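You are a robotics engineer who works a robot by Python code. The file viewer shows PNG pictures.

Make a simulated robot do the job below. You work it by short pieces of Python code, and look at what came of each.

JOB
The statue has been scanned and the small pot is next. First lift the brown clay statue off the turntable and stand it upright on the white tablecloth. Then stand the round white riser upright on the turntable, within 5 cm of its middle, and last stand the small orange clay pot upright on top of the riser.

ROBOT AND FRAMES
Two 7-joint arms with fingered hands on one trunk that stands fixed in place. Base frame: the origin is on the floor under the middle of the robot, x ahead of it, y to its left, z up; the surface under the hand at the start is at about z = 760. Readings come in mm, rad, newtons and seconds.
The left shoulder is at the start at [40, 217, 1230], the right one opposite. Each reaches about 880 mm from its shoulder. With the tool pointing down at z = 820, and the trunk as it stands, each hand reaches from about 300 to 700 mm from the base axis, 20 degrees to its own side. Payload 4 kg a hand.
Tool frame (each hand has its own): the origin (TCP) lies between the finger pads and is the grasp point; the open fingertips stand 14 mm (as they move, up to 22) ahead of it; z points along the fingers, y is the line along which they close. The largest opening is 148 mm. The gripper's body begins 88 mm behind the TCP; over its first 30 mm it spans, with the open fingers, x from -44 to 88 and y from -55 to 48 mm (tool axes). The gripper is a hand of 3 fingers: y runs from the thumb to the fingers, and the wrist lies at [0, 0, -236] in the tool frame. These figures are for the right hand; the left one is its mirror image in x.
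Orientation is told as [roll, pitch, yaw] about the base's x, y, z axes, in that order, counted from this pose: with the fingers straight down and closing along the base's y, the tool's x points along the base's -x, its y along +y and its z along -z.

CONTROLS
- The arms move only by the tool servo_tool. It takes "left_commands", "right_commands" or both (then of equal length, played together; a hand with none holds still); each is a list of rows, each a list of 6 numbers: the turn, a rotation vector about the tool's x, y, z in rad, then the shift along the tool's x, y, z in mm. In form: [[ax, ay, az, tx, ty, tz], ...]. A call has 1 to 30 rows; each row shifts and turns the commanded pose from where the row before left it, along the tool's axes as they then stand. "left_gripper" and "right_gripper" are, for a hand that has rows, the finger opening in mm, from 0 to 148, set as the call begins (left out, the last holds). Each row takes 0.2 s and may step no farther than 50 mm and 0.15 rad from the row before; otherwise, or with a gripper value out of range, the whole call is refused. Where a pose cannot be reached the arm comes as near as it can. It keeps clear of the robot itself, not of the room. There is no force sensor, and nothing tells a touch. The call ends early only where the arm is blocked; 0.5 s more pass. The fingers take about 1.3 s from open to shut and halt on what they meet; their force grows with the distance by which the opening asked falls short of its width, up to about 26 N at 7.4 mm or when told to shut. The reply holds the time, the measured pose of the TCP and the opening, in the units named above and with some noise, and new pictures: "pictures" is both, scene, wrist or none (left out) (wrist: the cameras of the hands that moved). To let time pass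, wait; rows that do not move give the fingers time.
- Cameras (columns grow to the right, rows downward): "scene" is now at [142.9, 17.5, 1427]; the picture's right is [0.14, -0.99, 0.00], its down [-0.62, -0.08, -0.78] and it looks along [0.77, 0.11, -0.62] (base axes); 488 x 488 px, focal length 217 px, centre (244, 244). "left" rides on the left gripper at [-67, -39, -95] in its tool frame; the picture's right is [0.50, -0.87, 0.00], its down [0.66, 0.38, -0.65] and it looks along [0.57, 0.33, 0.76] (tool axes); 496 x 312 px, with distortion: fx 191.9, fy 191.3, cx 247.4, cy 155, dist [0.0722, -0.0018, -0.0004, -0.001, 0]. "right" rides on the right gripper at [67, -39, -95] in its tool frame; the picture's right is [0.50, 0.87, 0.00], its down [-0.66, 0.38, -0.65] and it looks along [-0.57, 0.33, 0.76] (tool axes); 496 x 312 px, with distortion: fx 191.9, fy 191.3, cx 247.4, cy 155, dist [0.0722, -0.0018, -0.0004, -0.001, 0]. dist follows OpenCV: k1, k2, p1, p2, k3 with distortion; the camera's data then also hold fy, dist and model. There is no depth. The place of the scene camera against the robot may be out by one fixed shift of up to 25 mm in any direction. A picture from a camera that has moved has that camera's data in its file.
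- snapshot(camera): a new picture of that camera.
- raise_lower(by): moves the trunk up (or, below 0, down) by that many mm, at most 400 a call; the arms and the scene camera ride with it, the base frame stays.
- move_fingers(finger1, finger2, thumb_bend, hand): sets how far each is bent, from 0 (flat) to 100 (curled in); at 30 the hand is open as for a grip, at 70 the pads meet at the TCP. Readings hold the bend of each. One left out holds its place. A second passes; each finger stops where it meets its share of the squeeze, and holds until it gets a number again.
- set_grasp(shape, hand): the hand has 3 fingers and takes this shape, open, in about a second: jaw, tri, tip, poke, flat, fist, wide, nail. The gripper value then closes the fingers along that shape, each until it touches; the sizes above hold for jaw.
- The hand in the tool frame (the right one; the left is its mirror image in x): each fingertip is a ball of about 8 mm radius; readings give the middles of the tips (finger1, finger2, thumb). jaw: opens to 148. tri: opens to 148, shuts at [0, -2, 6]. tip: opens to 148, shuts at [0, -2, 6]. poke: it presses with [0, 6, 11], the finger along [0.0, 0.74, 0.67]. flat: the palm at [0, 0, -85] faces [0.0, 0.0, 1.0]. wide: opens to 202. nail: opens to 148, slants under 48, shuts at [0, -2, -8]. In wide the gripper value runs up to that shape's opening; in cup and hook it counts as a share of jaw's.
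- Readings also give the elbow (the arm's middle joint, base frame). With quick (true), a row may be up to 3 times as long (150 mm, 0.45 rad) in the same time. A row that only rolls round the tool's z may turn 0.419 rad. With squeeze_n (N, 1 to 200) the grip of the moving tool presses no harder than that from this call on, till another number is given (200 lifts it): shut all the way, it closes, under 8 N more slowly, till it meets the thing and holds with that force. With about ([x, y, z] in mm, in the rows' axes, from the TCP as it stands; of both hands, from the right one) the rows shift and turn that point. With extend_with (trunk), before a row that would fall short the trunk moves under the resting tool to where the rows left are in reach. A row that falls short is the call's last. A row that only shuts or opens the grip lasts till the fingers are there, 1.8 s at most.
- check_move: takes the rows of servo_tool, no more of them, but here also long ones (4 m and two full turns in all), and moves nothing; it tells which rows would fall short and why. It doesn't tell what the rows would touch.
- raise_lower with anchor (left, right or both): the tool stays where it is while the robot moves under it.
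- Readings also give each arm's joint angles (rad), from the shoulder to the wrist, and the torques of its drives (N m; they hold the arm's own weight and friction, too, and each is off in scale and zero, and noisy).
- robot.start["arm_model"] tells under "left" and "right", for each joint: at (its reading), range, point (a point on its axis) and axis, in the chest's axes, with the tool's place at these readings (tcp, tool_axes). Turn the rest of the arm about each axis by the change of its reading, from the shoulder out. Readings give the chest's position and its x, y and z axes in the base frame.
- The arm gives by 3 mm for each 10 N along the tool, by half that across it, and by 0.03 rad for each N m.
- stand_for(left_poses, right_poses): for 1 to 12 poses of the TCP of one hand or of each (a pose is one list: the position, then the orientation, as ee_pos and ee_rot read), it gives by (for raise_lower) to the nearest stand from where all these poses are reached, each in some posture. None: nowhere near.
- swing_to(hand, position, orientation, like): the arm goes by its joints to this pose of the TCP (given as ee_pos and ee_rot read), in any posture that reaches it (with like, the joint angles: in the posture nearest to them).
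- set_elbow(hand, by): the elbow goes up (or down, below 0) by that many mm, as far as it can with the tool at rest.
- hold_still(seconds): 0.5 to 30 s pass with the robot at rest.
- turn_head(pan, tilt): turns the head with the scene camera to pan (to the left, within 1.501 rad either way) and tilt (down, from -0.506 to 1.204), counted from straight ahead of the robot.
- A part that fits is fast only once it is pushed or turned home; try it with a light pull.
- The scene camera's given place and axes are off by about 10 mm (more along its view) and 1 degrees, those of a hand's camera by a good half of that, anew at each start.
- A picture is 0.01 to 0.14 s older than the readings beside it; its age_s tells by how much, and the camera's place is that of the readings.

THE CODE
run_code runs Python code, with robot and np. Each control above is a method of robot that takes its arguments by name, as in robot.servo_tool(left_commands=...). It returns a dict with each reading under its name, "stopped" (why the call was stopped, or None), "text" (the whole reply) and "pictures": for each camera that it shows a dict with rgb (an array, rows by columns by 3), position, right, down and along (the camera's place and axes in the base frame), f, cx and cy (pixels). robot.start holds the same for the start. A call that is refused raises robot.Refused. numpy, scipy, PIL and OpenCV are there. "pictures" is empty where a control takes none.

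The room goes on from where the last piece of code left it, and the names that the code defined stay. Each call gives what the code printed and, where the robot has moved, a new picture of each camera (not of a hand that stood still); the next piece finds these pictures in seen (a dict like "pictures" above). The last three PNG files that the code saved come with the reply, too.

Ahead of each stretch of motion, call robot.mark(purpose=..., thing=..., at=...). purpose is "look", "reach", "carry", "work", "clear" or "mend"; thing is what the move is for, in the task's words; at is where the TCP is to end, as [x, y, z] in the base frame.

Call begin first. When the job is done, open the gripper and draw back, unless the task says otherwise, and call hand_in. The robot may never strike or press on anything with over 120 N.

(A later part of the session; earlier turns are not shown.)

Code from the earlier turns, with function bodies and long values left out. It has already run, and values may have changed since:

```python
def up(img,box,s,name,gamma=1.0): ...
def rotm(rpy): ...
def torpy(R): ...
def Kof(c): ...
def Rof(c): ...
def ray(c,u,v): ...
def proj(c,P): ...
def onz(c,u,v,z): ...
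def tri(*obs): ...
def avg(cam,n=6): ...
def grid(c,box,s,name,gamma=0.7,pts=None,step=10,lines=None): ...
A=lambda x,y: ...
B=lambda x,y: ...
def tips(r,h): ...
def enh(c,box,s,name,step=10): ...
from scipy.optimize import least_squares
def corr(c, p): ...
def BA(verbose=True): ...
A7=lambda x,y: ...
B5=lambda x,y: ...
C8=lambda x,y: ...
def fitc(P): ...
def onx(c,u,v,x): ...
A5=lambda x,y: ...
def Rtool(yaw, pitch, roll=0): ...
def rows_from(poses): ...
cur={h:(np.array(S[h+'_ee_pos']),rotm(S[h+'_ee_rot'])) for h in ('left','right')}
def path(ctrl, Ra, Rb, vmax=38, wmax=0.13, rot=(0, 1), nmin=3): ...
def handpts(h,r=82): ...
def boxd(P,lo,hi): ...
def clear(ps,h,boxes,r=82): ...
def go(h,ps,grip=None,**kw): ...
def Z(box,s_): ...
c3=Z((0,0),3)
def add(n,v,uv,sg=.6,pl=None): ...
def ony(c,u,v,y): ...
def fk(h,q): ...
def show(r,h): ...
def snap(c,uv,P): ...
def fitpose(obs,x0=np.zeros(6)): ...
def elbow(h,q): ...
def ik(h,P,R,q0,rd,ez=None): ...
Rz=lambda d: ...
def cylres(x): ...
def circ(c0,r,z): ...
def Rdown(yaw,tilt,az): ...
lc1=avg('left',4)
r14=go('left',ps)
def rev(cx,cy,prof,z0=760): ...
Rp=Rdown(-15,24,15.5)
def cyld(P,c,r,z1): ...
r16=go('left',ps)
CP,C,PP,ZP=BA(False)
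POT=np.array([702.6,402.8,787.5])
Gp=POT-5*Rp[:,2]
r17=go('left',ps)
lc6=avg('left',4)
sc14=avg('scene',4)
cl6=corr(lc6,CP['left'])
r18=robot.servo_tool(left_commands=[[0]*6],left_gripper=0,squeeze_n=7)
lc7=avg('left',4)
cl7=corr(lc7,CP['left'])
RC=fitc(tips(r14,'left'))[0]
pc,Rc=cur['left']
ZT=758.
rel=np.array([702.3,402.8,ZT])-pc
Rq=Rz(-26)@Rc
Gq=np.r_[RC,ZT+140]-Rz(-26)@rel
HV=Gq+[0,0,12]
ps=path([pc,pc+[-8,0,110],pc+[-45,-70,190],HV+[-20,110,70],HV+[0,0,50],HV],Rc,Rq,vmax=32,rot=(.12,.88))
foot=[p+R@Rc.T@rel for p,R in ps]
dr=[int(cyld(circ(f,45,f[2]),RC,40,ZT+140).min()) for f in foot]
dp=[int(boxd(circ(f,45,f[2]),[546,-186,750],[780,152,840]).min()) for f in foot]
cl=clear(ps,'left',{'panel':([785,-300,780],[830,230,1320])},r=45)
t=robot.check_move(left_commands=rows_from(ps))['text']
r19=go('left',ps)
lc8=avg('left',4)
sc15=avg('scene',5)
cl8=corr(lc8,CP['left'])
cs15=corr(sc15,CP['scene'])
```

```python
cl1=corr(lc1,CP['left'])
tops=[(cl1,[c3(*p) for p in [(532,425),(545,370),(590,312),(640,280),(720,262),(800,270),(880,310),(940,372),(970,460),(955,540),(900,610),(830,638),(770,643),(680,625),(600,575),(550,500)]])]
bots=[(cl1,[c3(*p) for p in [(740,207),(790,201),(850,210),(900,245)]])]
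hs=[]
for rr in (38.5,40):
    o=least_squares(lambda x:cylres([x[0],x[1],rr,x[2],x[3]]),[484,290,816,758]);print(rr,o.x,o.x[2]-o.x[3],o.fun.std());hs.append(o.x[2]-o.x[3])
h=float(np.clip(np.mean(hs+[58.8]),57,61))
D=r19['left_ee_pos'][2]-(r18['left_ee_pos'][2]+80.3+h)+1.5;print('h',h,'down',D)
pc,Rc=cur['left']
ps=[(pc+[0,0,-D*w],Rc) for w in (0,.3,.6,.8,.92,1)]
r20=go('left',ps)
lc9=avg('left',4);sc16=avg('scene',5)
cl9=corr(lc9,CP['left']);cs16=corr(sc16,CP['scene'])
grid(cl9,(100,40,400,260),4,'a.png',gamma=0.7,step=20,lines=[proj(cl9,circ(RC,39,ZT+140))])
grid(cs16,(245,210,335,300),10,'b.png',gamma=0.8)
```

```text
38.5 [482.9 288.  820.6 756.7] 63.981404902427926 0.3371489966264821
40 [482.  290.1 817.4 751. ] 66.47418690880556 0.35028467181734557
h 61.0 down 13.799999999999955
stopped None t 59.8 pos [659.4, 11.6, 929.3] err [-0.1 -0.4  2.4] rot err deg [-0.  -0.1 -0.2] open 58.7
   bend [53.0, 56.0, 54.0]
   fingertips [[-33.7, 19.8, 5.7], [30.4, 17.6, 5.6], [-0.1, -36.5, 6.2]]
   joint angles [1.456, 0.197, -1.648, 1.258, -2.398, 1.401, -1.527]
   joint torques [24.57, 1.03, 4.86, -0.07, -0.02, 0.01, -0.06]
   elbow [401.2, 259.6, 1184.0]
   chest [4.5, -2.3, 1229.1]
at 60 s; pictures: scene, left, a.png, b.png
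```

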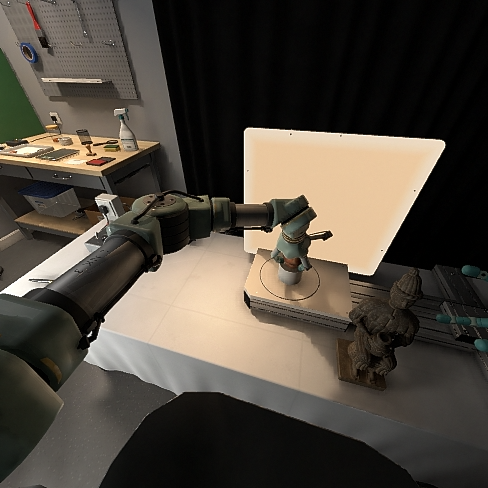

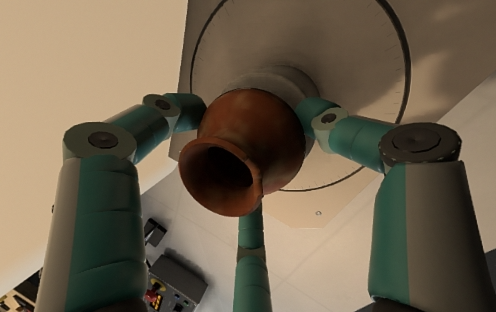

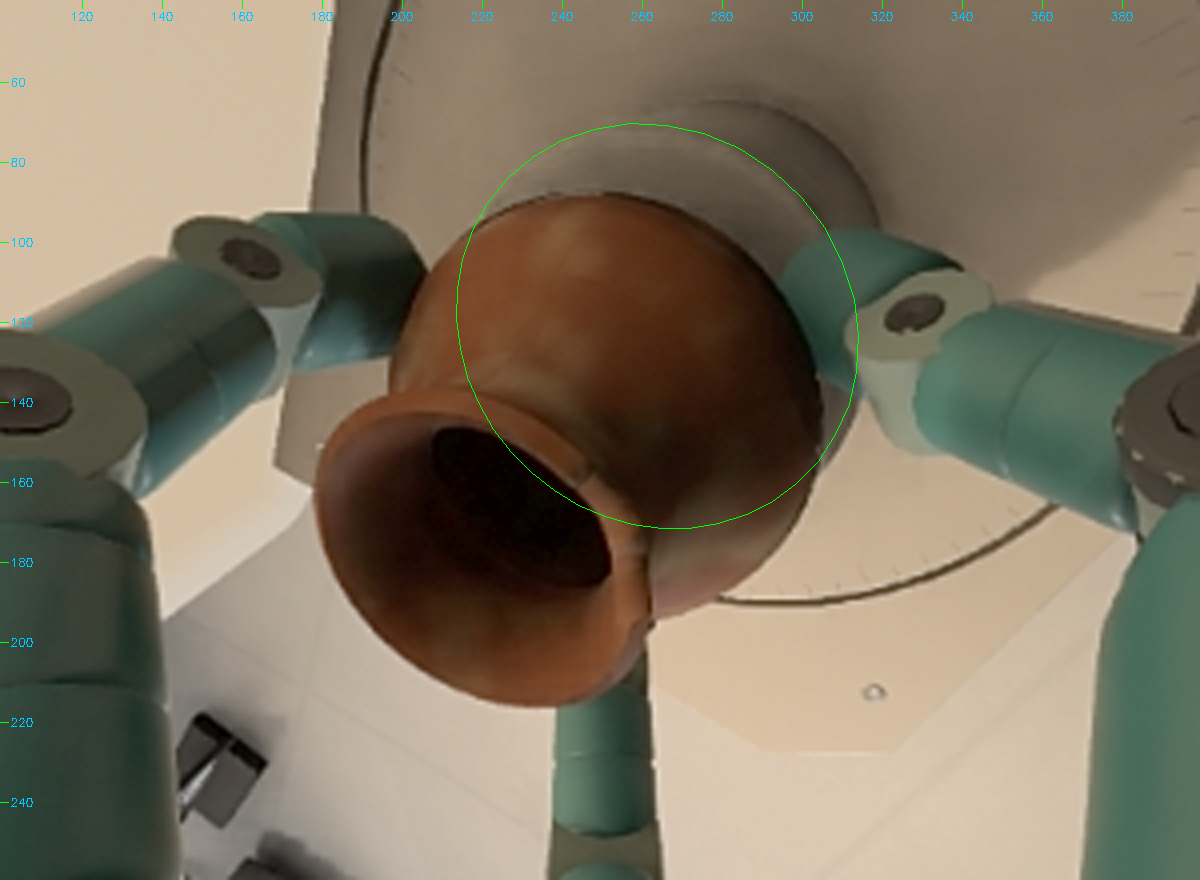

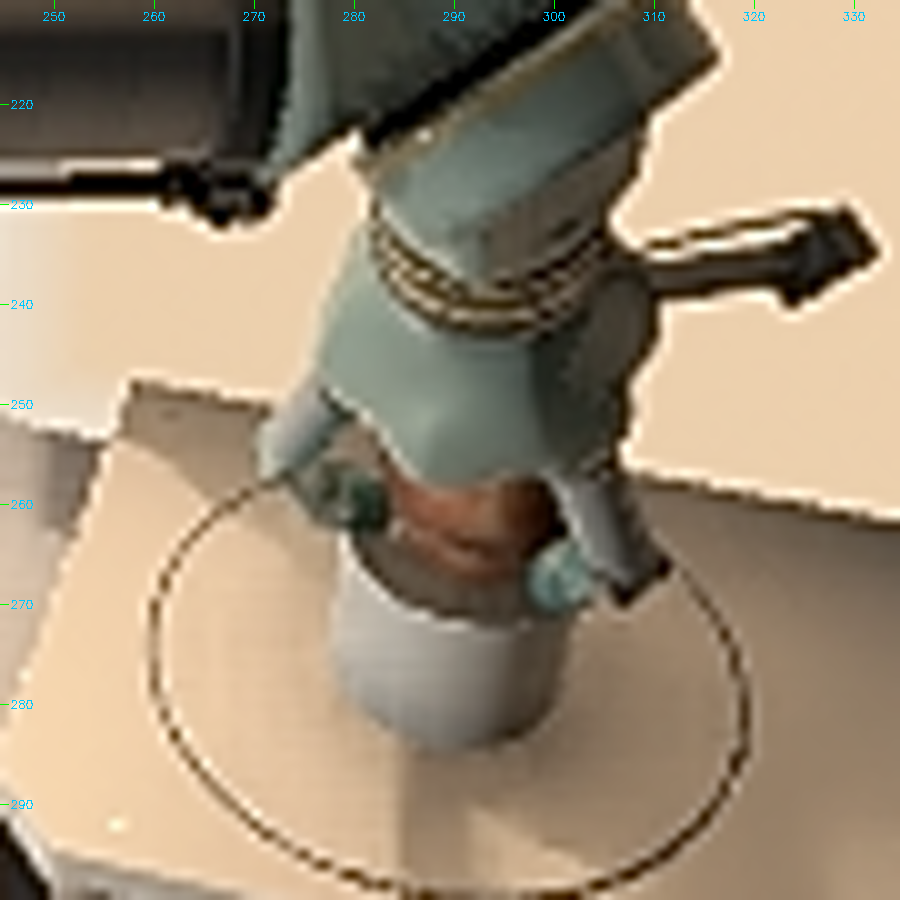

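```python
pc,Rc=cur['left']
END=np.array([560,165,1060.])
ps=path([pc,pc+[-8,0,70],pc+[-20,5,115],pc+[-50,50,130],END],Rc,Rz(18)@Rc,vmax=32,rot=(.35,1))
Hh=handpts('left',68);Hh=Hh[[i for i in range(24) if i%8>=5]]
dr=[int((np.minimum(cyld(p+Hh[:,:3]@R.T,RC,34,942),cyld(p+Hh[:,:3]@R.T,RC,22,970))-11).min()) for p,R in ps];print(dr)
t=robot.check_move(left_commands=rows_from(ps))['text'];print(t)
assert t.startswith('every row') and min(dr)>=10
robot.mark(purpose="clear",thing="small orange clay pot",at=[float(v) for v in END])
r21=robot.servo_tool(left_commands=[[0]*6],left_gripper=122)
show(r21,'left')
assert r21['left_opening']>110
r22=go('left',ps)
sc17=avg('scene',6);rc8=avg('right',4)
cs17=corr(sc17,CP['scene']);cr8=corr(rc8,CP['right'])
grid(cs17,(240,215,340,315),9,'a.png',gamma=0.8,lines=[proj(cs17,circ(RC,21,898+69)),proj(cs17,circ(RC,39,839))])
grid(cs17,(0,170,488,430),3,'b.png',gamma=0.7,step=20)
grid(cr8,(110,0,350,210),4,'c.png',gamma=0.6,step=20)
```

```text
[13, 15, 26, 39, 50, 62, 74, 86, 101, 119, 132, 140]
every row is in reach
left fingertips at the last pose, as now bent (base frame): [[598.0, 170.0, 1072.0], [543.0, 194.0, 1049.0], [550.0, 131.0, 1048.0]]
stopped None t 61.6 pos [658.4, 13.7, 927.4] rot [0.222, -0.354, -0.759] open 119.2
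   bend [37.0, 37.0, 38.0]
   fingertips [[-59.5, 35.1, 5.1], [58.7, 33.6, 6.3], [-0.5, -69.4, 5.5]]
   joint angles [1.456, 0.197, -1.649, 1.257, -2.398, 1.401, -1.529]
   joint torques [26.63, 0.02, 5.73, 0.62, -0.1, -0.2, -0.01]
   tips [[722.5   1.6 950.6]
 [641.6  76.7 908.2]
 [618.2 -39.8 908.2]]
stopped None t 64.3 pos [558.7, 167.0, 1061.5] err [-1.3  2.   1.5] rot err deg [ 0.2 -0.1 -0.1] open 119.2
   bend [37.0, 37.0, 38.0]
   fingertips [[-59.5, 35.1, 5.1], [58.7, 33.6, 6.3], [-0.5, -69.4, 5.5]]
   joint angles [1.749, 0.641, -1.641, 1.916, -2.407, 1.796, -1.243]
   joint torques [22.92, 0.07, 6.11, -0.19, -0.28, -0.06, 0.06]
   elbow [344.9, 411.7, 1282.4]
   chest [5.8, 0.1, 1225.3]
at 64 s; pictures: scene, left, a.png, b.png, c.png
```

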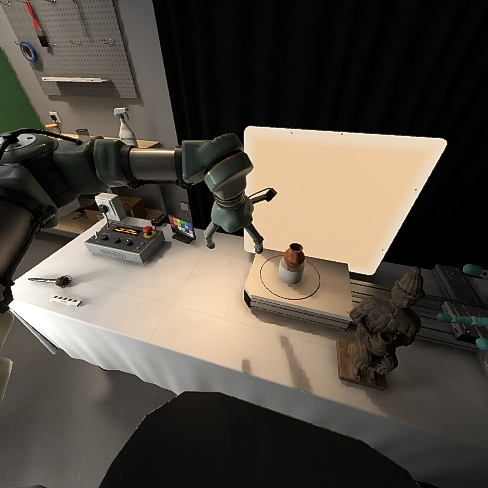

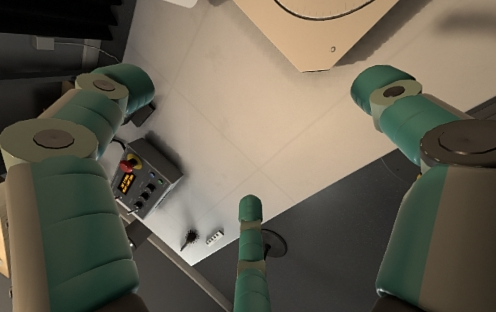

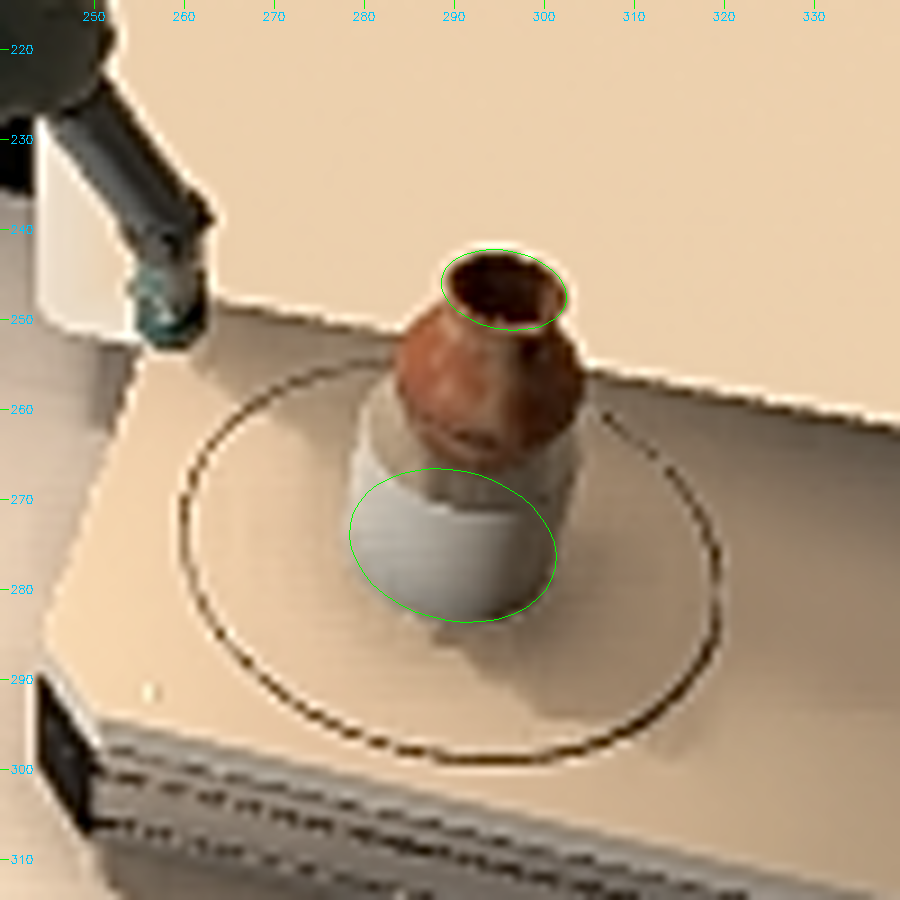

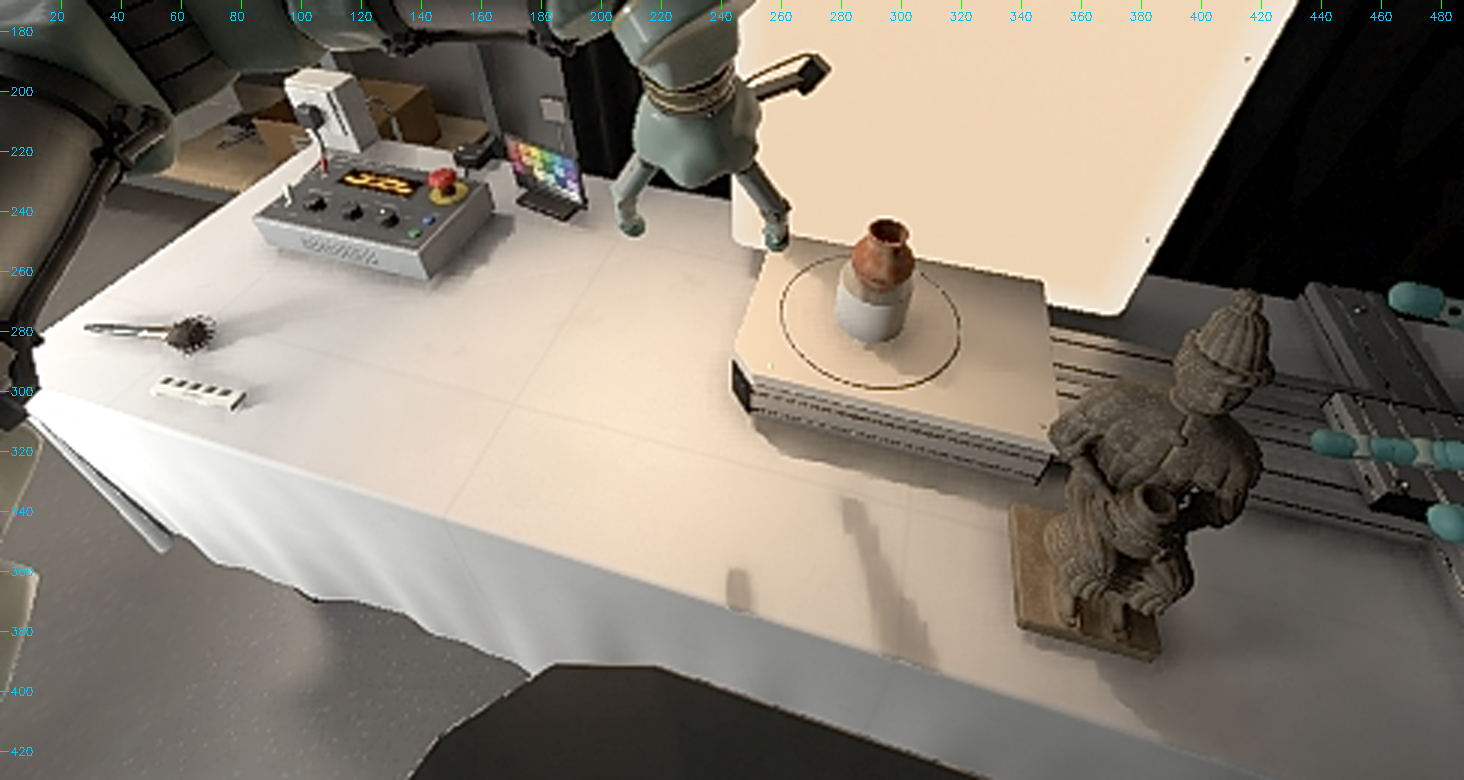

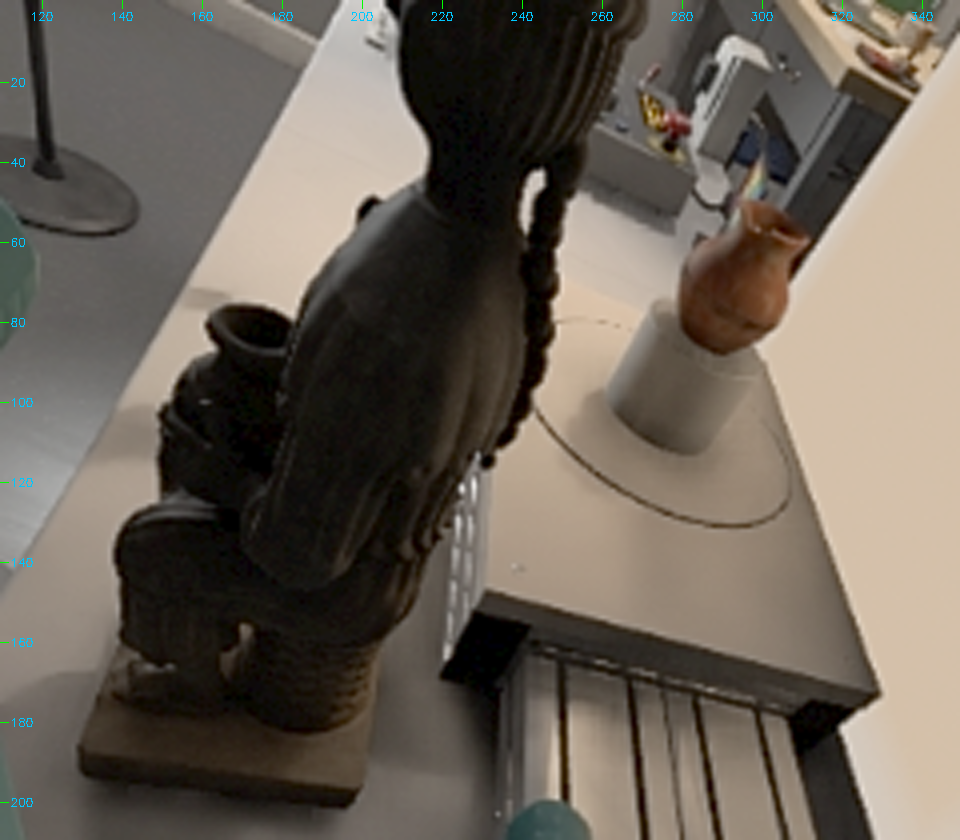

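Request:
hand_in()

```text
Handed in.
```

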